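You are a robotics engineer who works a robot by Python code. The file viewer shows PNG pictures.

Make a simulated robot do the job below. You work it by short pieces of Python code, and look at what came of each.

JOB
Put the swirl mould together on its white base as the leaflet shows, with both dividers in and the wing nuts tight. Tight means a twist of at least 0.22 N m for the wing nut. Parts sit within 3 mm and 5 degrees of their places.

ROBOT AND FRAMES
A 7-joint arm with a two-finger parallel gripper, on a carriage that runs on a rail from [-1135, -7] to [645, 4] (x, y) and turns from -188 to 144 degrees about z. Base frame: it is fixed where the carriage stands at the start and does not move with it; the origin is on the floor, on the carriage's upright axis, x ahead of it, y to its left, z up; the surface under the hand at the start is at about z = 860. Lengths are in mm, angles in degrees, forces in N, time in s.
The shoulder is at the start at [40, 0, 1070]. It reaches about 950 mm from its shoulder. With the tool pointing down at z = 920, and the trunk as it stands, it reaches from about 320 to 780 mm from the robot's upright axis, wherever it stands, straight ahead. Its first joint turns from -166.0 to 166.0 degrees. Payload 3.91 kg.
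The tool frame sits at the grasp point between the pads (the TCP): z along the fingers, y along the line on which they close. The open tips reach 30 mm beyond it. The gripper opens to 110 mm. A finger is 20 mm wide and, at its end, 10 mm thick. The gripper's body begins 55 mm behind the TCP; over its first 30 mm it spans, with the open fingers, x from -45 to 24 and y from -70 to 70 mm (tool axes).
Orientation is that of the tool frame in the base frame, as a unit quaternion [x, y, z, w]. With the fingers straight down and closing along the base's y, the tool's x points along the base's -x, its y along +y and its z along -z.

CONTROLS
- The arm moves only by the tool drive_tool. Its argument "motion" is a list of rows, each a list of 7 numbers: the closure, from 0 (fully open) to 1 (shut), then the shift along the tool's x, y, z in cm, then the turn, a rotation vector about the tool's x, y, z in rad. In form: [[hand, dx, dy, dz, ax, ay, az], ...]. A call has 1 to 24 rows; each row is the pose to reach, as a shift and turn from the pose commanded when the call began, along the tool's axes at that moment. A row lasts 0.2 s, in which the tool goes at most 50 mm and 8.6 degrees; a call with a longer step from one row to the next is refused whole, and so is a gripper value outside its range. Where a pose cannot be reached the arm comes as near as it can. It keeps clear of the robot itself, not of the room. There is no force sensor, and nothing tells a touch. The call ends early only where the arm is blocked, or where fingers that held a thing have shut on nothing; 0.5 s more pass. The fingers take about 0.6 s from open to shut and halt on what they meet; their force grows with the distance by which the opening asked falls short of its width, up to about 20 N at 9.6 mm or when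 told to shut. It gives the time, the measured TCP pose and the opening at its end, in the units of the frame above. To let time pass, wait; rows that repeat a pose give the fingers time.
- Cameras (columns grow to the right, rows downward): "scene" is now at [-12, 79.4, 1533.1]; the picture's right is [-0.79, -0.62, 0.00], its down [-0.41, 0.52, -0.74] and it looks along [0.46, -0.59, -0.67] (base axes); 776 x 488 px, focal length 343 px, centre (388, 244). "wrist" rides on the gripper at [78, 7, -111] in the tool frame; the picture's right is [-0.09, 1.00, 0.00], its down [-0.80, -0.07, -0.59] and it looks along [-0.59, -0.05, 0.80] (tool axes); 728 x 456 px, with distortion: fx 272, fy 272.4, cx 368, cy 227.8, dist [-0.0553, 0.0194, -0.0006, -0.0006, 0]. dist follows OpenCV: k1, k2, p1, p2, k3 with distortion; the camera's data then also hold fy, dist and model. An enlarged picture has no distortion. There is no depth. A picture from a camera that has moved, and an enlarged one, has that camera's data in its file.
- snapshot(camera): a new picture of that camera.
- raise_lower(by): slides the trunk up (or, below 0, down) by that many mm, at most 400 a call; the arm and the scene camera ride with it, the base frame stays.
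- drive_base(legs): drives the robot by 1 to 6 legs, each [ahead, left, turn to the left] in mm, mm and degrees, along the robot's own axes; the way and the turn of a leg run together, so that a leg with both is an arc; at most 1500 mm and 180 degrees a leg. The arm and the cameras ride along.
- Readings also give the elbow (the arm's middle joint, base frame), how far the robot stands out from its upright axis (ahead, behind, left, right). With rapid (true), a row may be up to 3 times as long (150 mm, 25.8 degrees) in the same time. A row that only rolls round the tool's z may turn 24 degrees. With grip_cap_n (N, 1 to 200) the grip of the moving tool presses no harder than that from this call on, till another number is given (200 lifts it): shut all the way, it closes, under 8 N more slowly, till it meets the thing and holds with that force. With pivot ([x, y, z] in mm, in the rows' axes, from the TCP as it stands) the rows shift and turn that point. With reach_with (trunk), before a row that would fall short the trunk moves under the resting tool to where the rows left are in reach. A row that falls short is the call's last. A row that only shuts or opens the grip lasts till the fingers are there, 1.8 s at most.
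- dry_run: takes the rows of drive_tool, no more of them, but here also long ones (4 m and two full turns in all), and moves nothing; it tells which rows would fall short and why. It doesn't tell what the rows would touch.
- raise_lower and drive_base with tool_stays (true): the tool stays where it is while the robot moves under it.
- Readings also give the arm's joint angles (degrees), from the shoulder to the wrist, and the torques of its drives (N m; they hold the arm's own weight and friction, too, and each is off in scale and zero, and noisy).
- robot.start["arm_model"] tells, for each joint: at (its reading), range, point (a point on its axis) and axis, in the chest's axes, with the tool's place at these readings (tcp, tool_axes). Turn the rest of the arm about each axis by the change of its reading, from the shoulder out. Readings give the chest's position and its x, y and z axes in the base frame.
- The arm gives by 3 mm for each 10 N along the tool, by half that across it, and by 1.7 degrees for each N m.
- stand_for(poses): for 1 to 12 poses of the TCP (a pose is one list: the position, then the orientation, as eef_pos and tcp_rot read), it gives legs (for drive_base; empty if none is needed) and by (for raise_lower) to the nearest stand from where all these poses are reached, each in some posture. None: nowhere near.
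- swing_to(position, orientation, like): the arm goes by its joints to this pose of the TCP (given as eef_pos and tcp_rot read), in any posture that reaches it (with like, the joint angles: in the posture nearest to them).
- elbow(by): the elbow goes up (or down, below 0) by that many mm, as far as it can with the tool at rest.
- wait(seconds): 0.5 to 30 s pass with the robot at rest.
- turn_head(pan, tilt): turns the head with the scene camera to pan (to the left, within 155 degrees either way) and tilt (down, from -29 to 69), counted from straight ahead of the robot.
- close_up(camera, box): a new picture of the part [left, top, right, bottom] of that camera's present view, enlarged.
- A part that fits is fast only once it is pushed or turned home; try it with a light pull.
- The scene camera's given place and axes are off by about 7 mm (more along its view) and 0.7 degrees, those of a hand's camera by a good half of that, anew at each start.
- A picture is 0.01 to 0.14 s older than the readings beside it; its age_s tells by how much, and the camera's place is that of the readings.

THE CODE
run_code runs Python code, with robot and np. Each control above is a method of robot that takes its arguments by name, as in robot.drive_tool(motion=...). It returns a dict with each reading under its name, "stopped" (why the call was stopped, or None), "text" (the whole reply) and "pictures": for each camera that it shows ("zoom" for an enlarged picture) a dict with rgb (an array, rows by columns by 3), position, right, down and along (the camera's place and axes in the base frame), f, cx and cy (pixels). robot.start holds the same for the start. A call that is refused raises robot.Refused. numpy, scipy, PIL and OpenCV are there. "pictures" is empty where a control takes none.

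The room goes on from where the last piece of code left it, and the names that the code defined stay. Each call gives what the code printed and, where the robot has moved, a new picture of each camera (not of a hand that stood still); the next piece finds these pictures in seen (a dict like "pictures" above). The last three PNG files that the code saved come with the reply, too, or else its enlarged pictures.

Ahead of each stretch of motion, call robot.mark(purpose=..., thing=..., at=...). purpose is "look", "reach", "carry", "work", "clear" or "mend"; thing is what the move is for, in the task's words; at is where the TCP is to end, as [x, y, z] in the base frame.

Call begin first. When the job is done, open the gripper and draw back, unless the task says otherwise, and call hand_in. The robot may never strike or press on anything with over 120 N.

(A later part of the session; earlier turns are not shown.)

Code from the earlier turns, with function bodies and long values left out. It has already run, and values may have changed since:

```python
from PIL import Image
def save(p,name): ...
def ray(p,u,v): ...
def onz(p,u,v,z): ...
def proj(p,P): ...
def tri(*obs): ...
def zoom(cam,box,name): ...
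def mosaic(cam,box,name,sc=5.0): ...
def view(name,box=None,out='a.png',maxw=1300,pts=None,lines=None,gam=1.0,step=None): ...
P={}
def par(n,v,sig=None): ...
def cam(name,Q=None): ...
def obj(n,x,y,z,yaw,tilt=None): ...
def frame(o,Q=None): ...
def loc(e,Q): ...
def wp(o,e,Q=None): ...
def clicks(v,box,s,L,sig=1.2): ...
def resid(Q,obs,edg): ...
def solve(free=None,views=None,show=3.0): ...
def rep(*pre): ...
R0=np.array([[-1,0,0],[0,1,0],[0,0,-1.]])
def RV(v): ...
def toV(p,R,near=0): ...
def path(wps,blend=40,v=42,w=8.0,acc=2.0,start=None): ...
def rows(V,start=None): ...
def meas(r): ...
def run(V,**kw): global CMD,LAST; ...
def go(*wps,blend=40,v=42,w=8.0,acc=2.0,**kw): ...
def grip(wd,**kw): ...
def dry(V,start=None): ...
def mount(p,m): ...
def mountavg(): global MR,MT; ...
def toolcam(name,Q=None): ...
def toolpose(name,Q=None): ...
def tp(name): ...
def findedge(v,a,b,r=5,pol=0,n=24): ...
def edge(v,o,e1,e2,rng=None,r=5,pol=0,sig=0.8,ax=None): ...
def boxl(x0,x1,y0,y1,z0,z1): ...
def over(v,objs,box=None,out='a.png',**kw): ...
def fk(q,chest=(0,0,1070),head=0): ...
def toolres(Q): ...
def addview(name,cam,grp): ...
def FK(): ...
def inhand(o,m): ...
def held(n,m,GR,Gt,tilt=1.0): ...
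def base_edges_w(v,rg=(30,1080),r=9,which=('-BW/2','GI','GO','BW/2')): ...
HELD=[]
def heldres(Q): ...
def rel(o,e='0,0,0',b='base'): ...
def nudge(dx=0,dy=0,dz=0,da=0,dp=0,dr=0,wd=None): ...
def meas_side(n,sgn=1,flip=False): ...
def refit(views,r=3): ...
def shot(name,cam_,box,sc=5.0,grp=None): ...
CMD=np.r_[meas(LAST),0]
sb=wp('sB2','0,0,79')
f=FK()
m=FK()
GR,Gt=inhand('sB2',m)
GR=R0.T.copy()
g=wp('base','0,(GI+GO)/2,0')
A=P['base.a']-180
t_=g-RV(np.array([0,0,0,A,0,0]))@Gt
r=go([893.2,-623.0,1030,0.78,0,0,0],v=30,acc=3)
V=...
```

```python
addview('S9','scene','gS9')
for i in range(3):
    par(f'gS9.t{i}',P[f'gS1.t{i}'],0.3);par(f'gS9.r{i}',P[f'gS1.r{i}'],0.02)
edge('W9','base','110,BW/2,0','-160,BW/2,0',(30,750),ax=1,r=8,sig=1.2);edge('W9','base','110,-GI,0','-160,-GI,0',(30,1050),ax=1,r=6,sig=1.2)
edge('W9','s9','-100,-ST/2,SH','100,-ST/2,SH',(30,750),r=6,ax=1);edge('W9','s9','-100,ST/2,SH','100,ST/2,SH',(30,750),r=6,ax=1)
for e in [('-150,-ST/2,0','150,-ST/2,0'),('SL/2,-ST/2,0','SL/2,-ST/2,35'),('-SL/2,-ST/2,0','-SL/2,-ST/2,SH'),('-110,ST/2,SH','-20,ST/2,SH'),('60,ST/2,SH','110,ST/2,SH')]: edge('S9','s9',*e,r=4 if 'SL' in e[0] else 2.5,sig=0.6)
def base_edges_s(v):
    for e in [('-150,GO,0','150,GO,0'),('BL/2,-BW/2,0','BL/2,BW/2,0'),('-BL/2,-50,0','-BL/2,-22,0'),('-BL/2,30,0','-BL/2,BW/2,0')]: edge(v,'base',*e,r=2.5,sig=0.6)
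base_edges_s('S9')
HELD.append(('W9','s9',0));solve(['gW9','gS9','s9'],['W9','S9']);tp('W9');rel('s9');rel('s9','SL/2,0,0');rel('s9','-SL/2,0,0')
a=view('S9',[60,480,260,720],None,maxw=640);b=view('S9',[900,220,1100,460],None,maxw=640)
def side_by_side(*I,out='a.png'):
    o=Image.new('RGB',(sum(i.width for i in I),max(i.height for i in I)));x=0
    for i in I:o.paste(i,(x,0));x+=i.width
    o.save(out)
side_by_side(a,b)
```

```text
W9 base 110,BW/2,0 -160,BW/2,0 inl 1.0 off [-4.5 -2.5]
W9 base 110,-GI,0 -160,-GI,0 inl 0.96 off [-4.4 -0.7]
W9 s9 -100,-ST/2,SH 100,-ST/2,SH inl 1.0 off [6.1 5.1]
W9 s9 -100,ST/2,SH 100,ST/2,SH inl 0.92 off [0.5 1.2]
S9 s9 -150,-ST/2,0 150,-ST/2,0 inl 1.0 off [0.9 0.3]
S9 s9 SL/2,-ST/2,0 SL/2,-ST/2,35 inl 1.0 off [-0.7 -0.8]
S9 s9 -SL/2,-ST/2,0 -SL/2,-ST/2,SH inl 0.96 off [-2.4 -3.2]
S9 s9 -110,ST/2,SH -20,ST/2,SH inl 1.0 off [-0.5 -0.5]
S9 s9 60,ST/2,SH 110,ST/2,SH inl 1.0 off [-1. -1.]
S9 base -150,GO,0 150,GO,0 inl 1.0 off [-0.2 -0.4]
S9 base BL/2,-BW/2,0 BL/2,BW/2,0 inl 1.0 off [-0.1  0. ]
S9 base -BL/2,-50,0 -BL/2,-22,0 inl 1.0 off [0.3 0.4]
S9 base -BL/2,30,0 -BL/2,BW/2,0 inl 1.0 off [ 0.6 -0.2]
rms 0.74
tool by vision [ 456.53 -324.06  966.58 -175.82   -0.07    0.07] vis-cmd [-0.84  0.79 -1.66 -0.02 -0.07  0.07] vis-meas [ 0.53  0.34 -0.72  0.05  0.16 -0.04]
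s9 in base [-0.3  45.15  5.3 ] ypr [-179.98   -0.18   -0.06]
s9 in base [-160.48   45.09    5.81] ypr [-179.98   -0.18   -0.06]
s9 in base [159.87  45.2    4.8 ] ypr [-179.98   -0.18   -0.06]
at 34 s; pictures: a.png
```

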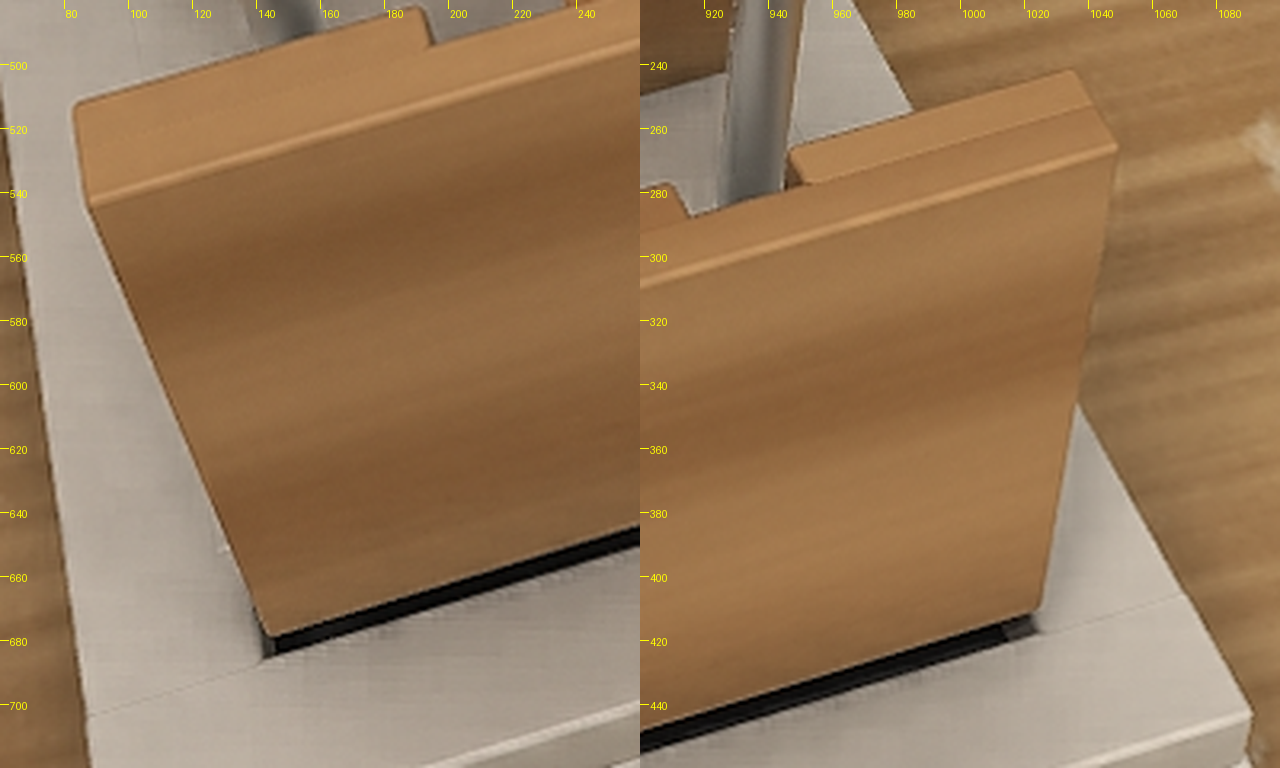

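```python
t0=np.array(LAST['joint torques'])
run([nudge(0.1,-0.7,z) for z in (-1.5,-3.5,-6,-8.5,-11)]);f=FK();print('dtau',np.array(LAST['joint torques'])-t0,'bottom',f[2]-Gt[2]-P['BZ'])
if f[2]-Gt[2]-P['BZ']<-3:
    go(nudge(0,0,-6.5),v=5);f=FK();print('dtau',np.array(LAST['joint torques'])-t0,'bottom',f[2]-Gt[2]-P['BZ'])
shot('S10','scene',[268,240,458,375],6,grp='gS9');view('S10')
```

```text
t=35.7 rows=5 cmd [ 457.53 -325.54  957.24 -175.8     0.      0.      0.  ] meas-cmd [ 0.47  0.74  0.26 -0.07 -0.68 -0.14] grip 12.0 
   q [78.1, 21.0, -48.3, 128.1, 23.9, 39.8, 33.2] tau [0.36, -10.01, -1.82, -6.99, 0.07, -0.56, -0.15] chest [609.8, 4.5, 1070.5]
fk [ 457.16 -325.59  958.03 -175.96   -0.55   -0.09] fk-cmd [-0.37 -0.05  0.79 -0.16 -0.55 -0.09]
dtau [ 0.62  0.34 -0.76  0.17 -0.01 -0.32 -0.02] bottom -5.2100660815194715
t=36.8 rows=4 cmd [ 457.53 -325.54  950.74 -175.8     0.      0.      0.  ] meas-cmd [-0.03  0.14  2.16 -0.07  0.34  0.01] grip 12.0 
   q [79.7, 21.8, -47.1, 128.0, 25.4, 39.9, 31.5] tau [-0.39, -8.78, -0.41, -5.29, 0.04, -0.46, -0.09] chest [609.5, 4.5, 1070.4]
fk [ 456.9  -325.51  952.52 -175.86    0.32   -0.11] fk-cmd [-0.63  0.04  1.78 -0.06  0.32 -0.11]
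dtau [-0.13  1.57  0.65  1.87 -0.04 -0.22  0.04] bottom -10.720253427577745
a.png box [0, 0, 1145, 812] scale 1.1354
at 37 s; pictures: scene, wrist, a.png
```

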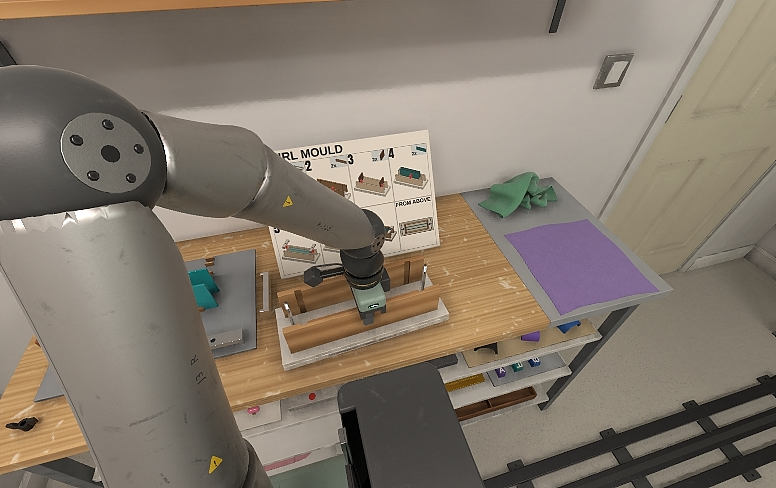

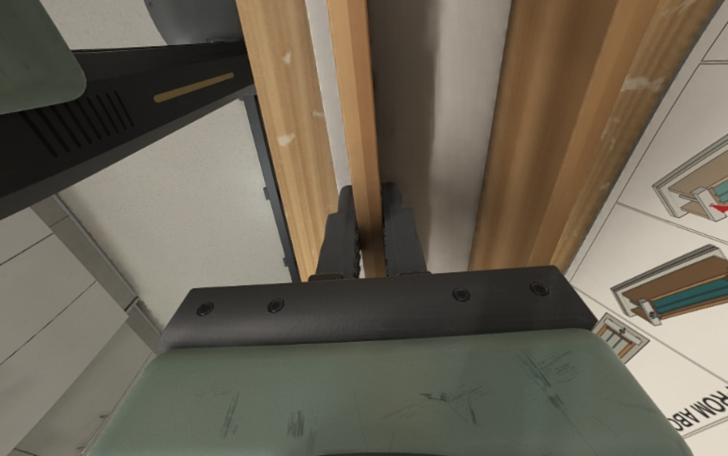

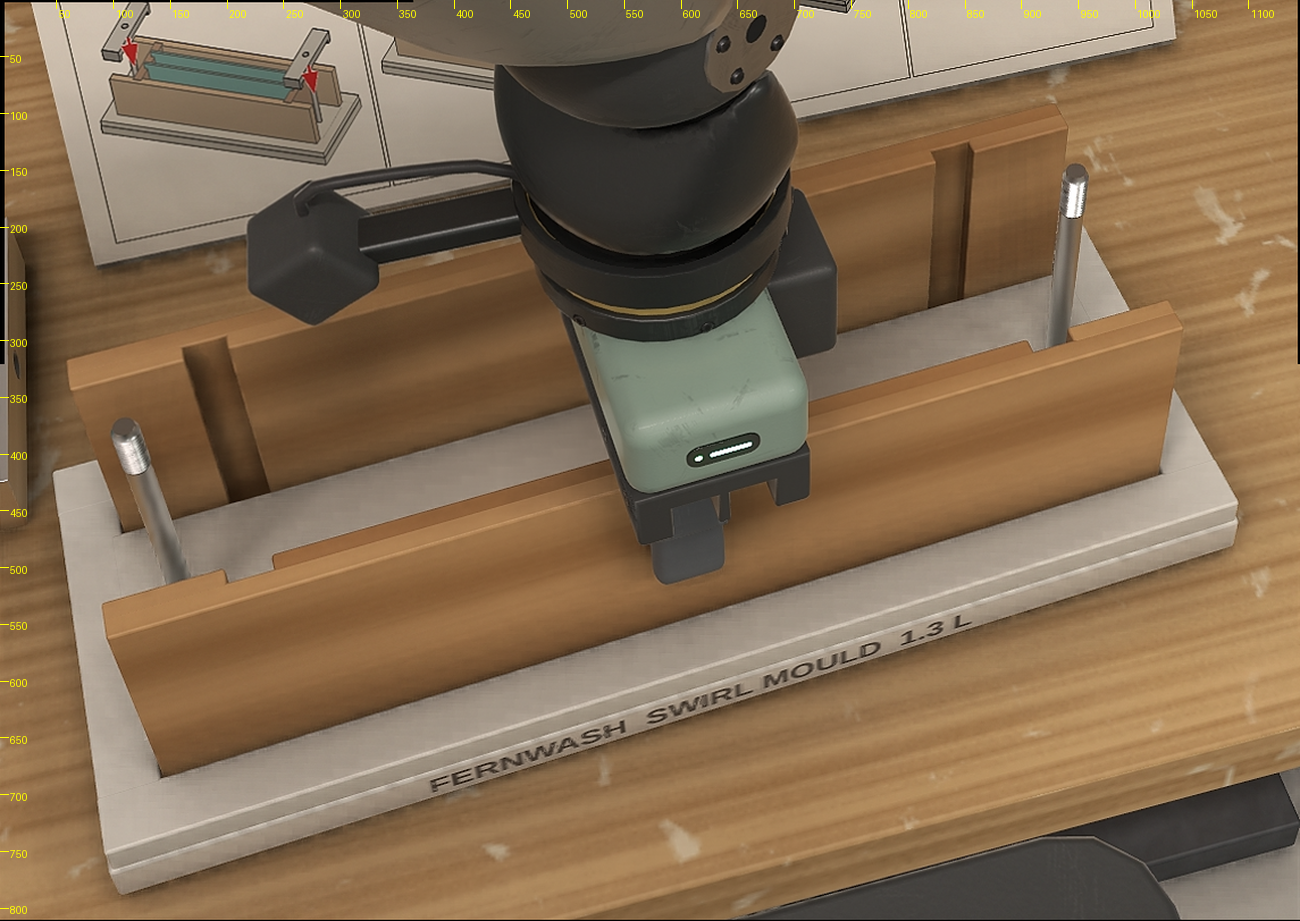

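```python
robot.mark(purpose='clear',thing='second long side',at=[457,-325,1040])
grip(34)
e=wp('e1','17,0,72.5');A=P['e1.a']-180;print(e,A)
robot.mark(purpose='reach',thing='first end',at=[float(x) for x in e])
go([CMD[0],CMD[1],1050,CMD[3],0,0,34],[e[0],e[1],1045,A,0,0,32],[e[0],e[1],e[2]-0.5,A,0,0,32],blend=[40,45],acc=3)
f=FK()
shot('W11','wrist',[150,0,600,290],4)
over('W11',['e1','e2','dA'],out='a.png')
```

```text
t=37.3 rows=1 cmd [ 457.53 -325.54  950.74 -175.8     0.      0.     34.  ] meas-cmd [ 0.57 -0.76  0.56 -0.07  0.34  0.01] grip 34.2 
   q [80.0, 22.0, -46.8, 128.1, 25.9, 39.6, 31.1] tau [-1.16, -11.01, -1.36, -6.16, -0.08, -0.24, -0.04] chest [609.5, 4.5, 1070.4]
[ 931.76 -427.8   940.07] -179.30834333389967
t=41.5 rows=19 cmd [ 931.76 -427.8   939.57 -179.31    0.      0.     32.  ] meas-cmd [ 0.64 -1.4   3.13 -0.12 -0.11 -0.  ] grip 34.2 
   q [35.1, 35.3, -29.6, 102.4, 22.4, 48.3, 104.5] tau [-0.47, -17.63, -1.64, -6.98, 0.03, -0.19, -0.09] chest [609.6, 4.3, 1070.6]
fk [ 931.73 -429.85  942.42 -179.42   -0.08   -0.04] fk-cmd [-0.03 -2.05  2.86 -0.11 -0.08 -0.04]
a.png box [0, 0, 1890, 1204] scale 0.6878
at 42 s; pictures: scene, wrist, a.png
```

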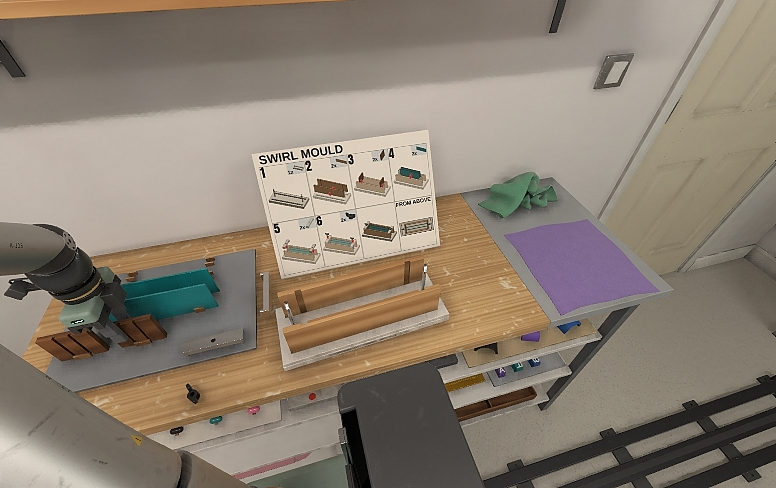

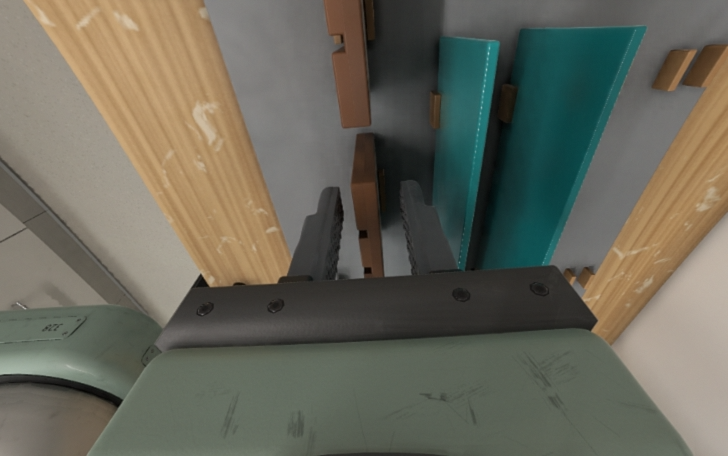

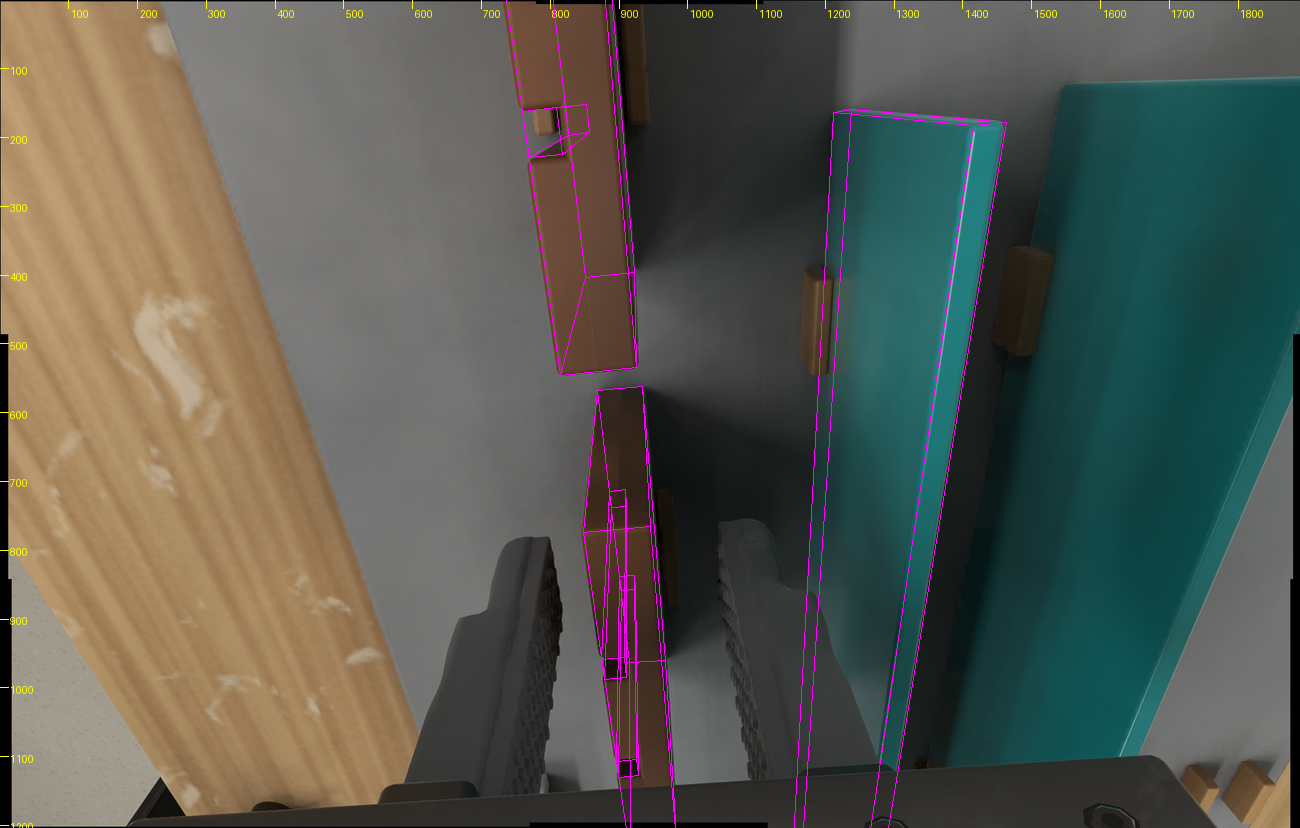

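```python
for o,es in dict(e2=[('-EL/2,-ET/2,EH','-EL/2,ET/2,EH'),('-EL/2,ET/2,EH','-E2,ET/2,EH')],e1=[('EL/2,ET/2,0','EL/2,ET/2,EH'),('EL/2,-ET/2,0','EL/2,ET/2,0'),('EL/2,ET/2,EH','E2,ET/2,EH'),('10,-ET/2,EH','-18,-ET/2,EH')],dA=[('VL/2,-VT/2,VH','40,-VT/2,VH'),('VL/2,-VT/2,0','VL/2,-VT/2,VH')],dB=[('VL/2,-VT/2,0','VL/2,-VT/2,50'),('70,-VT/2,VH','20,-VT/2,VH')]).items():
    for e_ in es: edge('W11',o,*e_,rng=(0.2,0.85),r=5,sig=1.2)
a=CMD.copy();a[1]+=1.4;a[2]-=1;b=a.copy();b[6]=0
run([a,b]);FK()
shot('W12','wrist',[150,0,600,290],4)
over('W12',['e1','e2','dA'],out='a.png');view('W12',[700,500,1150,1180],'b.png',gam=0.6)
```

```text
W11 e2 -EL/2,-ET/2,EH -EL/2,ET/2,EH inl 1.0 off [-0.8 -0.8]
W11 e2 -EL/2,ET/2,EH -E2,ET/2,EH inl 1.0 off [-4.6 -5.1]
W11 e1 EL/2,ET/2,0 EL/2,ET/2,EH inl 1.0 off [1.9 3.3]
W11 e1 EL/2,-ET/2,0 EL/2,ET/2,0 inl 1.0 off [0.9 0.7]
W11 e1 EL/2,ET/2,EH E2,ET/2,EH inl 1.0 off [4.4 4. ]
W11 e1 10,-ET/2,EH -18,-ET/2,EH inl 1.0 off [-5.1 -4.6]
W11 dA VL/2,-VT/2,VH 40,-VT/2,VH inl 1.0 off [2.7 2.4]
W11 dA VL/2,-VT/2,0 VL/2,-VT/2,VH inl 1.0 off [-2.3 -2.1]
W11 dB VL/2,-VT/2,0 VL/2,-VT/2,50 inl 0.96 off [-0.1  1.3]
W11 dB 70,-VT/2,VH 20,-VT/2,VH inl 1.0 off [3.2 3.9]
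t=42.2 rows=2 cmd [ 931.76 -426.4   938.57 -179.31    0.      0.      0.  ] meas-cmd [-0.56 -0.2   2.33 -0.12  0.    0.  ] grip 11.6 
   q [34.9, 35.1, -29.6, 103.0, 22.5, 47.8, 104.5] tau [-0.53, -16.93, -1.55, -7.3, 0.02, -0.07, -0.11] chest [609.5, 4.4, 1070.6]
fk [ 931.36 -427.42  941.23 -179.46   -0.01    0.05] fk-cmd [-0.39 -1.02  2.67 -0.15 -0.01  0.05]
a.png box [0, 0, 1890, 1204] scale 0.6878
b.png box [700, 500, 1150, 1180] scale 1.4706
at 42 s; pictures: scene, wrist, a.png, b.png
```

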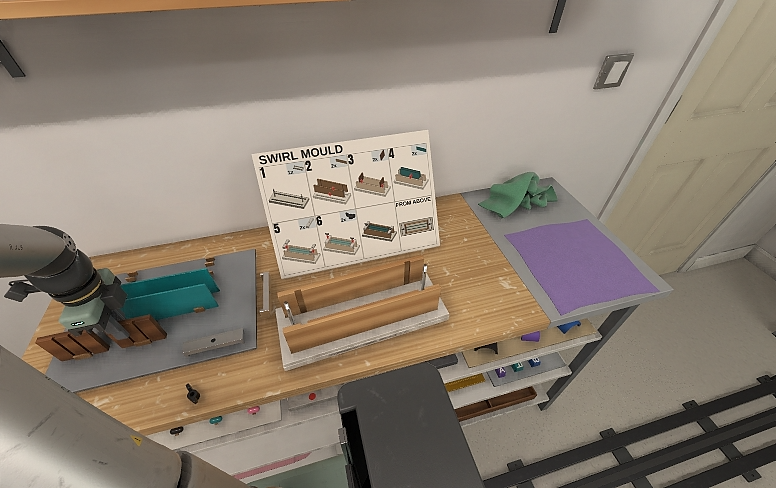

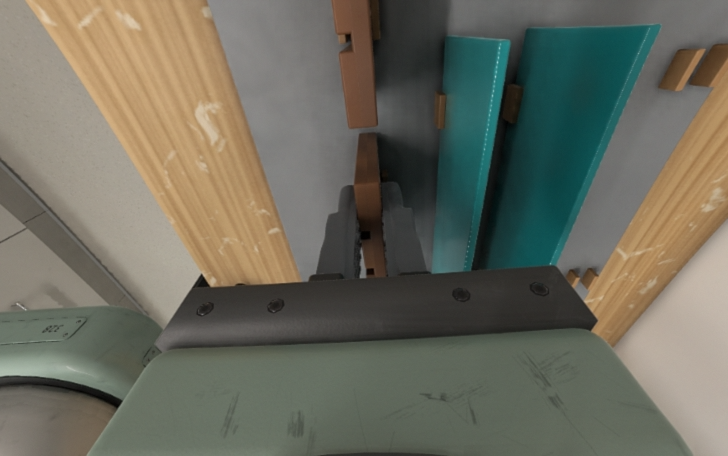

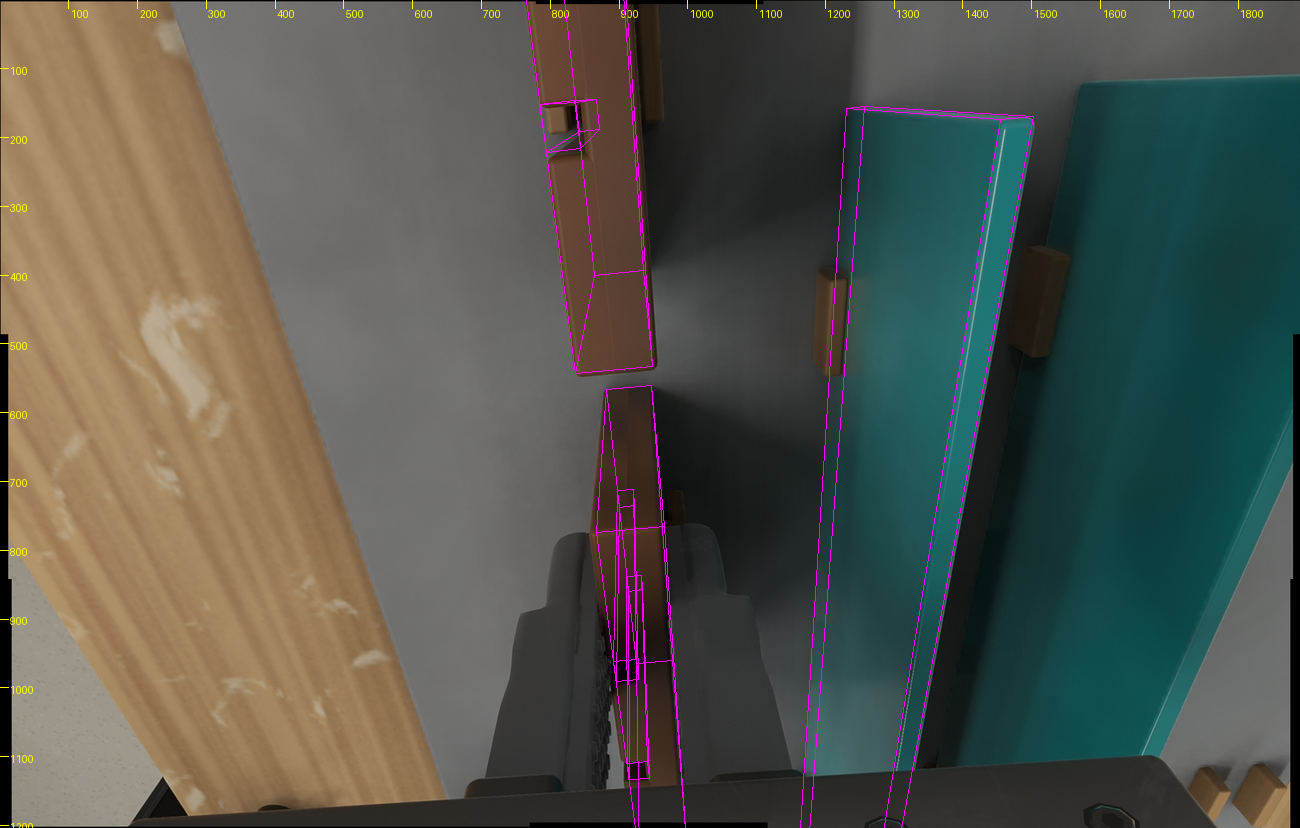

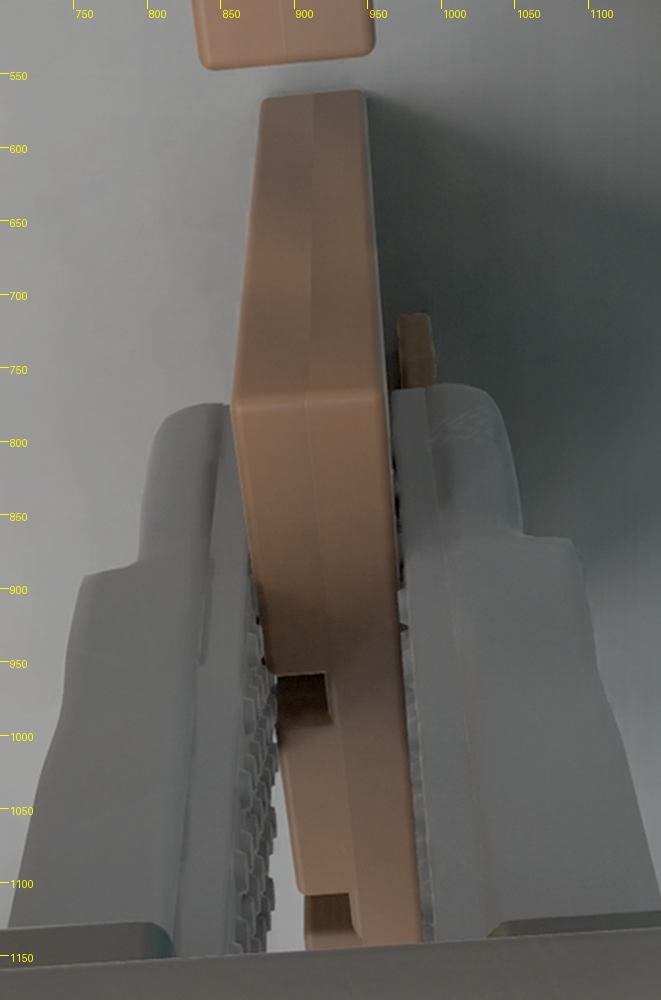

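```python
def sshot(name,box=[268,240,458,375]):
    p=shot(name,'scene',box,6)
    for i in range(3):
        par(f'g{name}.t{i}',P[f'gS1.t{i}'],0.3);par(f'g{name}.r{i}',P[f'gS1.r{i}'],0.02)
    return p
sshot('S12')
m=FK();GR,Gt=inhand('e1',m);Gt[1]=0;GR=np.round(GR);print(Gt,GR)
A=P['base.a']-90;g=wp('base','(DI+DO)/2,0,SH-GD+0.5');t_=g-RV(np.array([0,0,0,A,0,0]))@Gt;print(t_)
robot.mark(purpose='carry',thing='first end',at=[float(t_[0]),float(t_[1]),960])
c=CMD.copy()
go([c[0],c[1]-0.7,1050,c[3],0,0,0],[t_[0]+130,t_[1]-30,1095,A-25,0,0,0],[t_[0],t_[1],1090,A,0,0,0],[t_[0],t_[1],t_[2]+6,A,0,0,0],blend=[35,60,25],v=42,w=8.3,acc=4)
FK()
shot('W13','wrist',[200,60,560,290],5);sshot('S13',[250,240,458,375])
held('e13',FK(),GR,Gt)
obj('sN',*wp('base','0,(GI+GO)/2,-GD'),P['base.a']-180,1.0)
over('W13',['base','e13','sF','sN'],out='a.png');over('S13',['base','e13','sF','sN'],out='b.png');view('W13',None,'c.png',gam=0.7)
```

```text
fk [ 931.36 -427.42  941.23 -179.46   -0.01    0.05] fk-cmd [-0.39 -1.02  2.67 -0.15 -0.01  0.05]
[-16.45   0.    73.7 ] [[ 1. -0. -0.]
 [-0. -1. -0.]
 [-0.  0. -1.]]
[ 578.71 -343.71 1034.04]
t=46.4 rows=19 cmd [ 578.71 -343.71 1040.04  -85.8     0.      0.      0.  ] meas-cmd [ 0.59  1.21  0.46 -0.07 -0.08  0.08] grip 11.6 
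   q [57.5, 3.5, -46.0, 127.5, 3.4, 50.1, -19.5] tau [-0.76, -6.73, 0.8, -7.84, 0.0, -0.11, -0.05] chest [609.5, 4.3, 1070.6]
fk [ 578.49 -343.22 1040.77  -85.72   -0.04    0.08] fk-cmd [-0.22  0.48  0.73  0.08 -0.04  0.08]
fk [ 578.49 -343.22 1040.77  -85.72   -0.04    0.08] fk-cmd [-0.22  0.48  0.73  0.08 -0.04  0.08]
a.png box [0, 0, 1875, 1186] scale 0.6933
b.png box [0, 0, 1253, 812] scale 1.0375
c.png box [0, 0, 1875, 1186] scale 0.6933
at 46 s; pictures: scene, wrist, a.png, b.png, c.png
```

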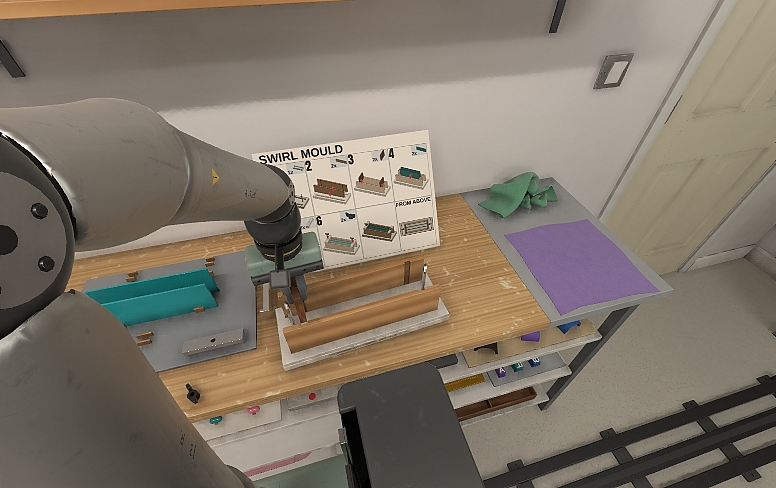

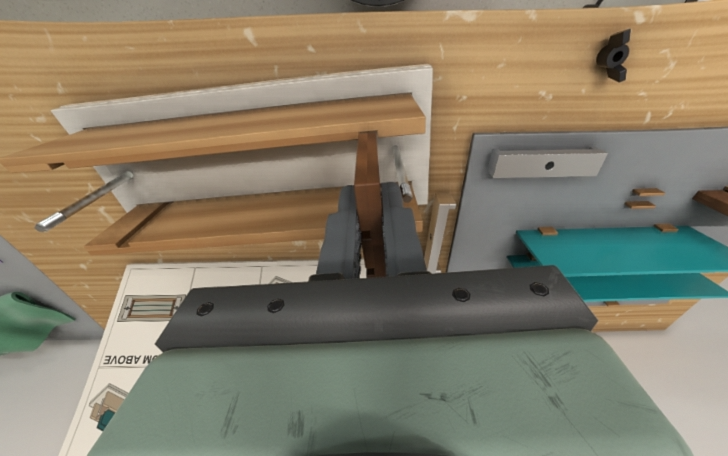

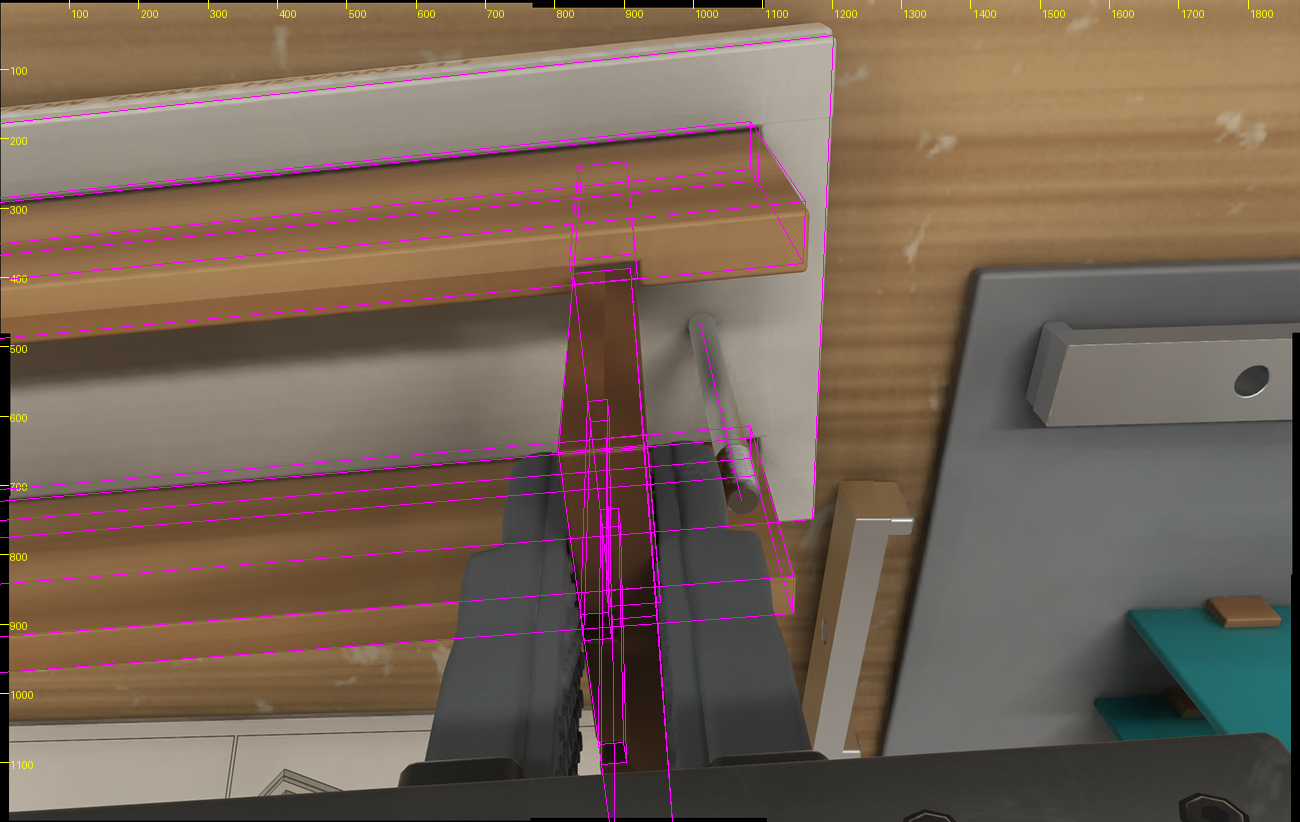

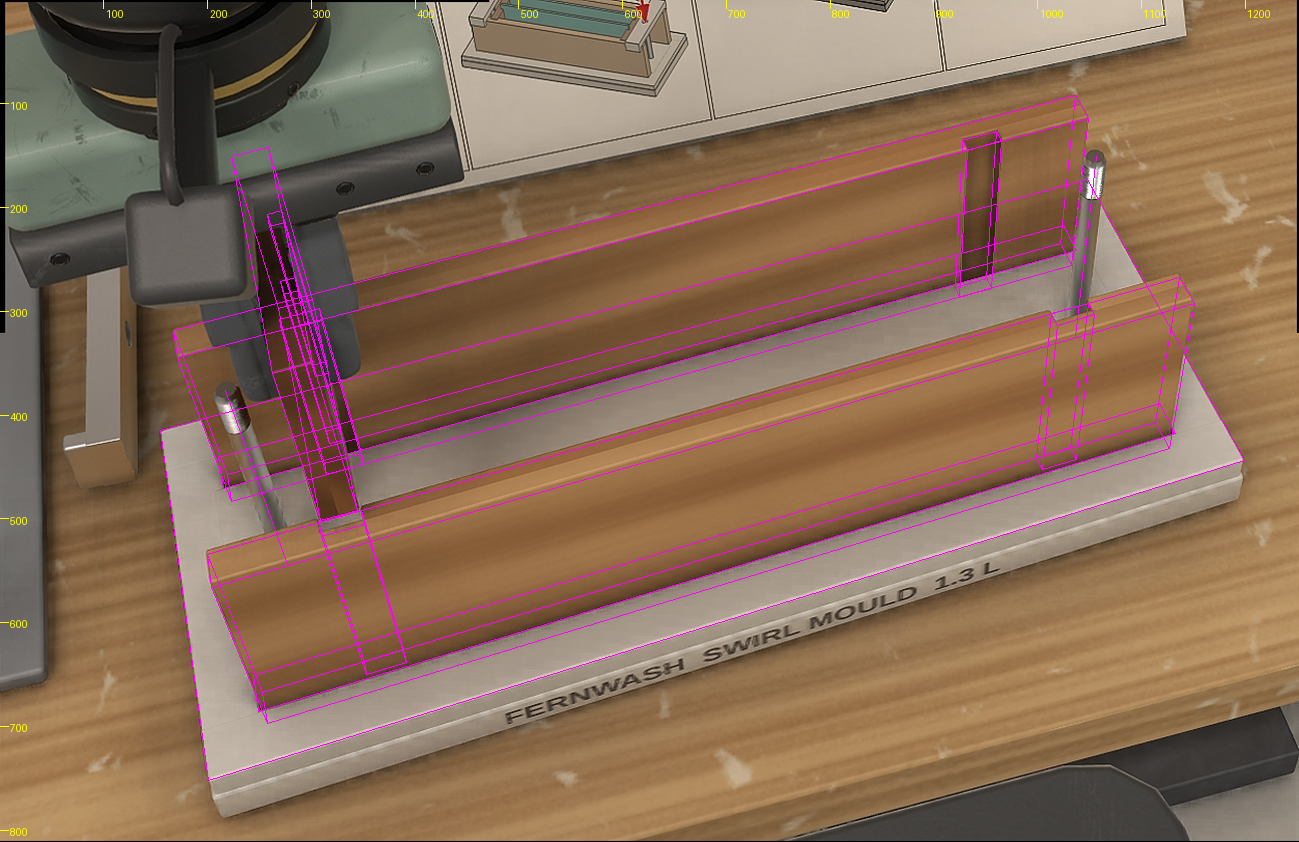

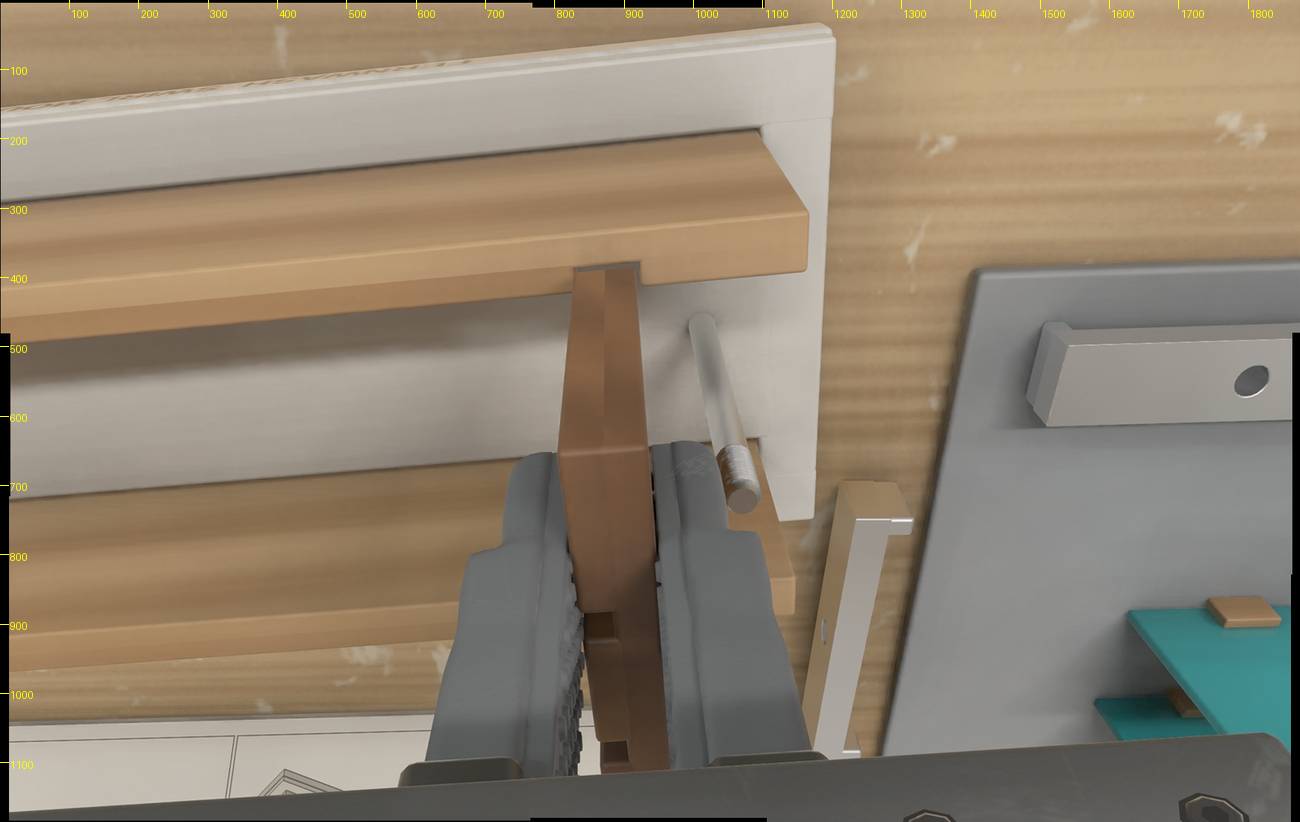

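```python
shot('W13b','wrist',[0,10,728,300],4,grp='gW13')
view('W13',[720,330,1220,760],'a.png',gam=0.7);view('W13b',[0,400,900,1100],'b.png',gam=0.7);view('S12',None,'c.png')
```

```text
a.png box [720, 330, 1220, 760] scale 2.3256
b.png box [0, 400, 900, 1100] scale 1.4286
c.png box [0, 0, 1145, 812] scale 1.1354
at 46 s; pictures: a.png, b.png, c.png
```

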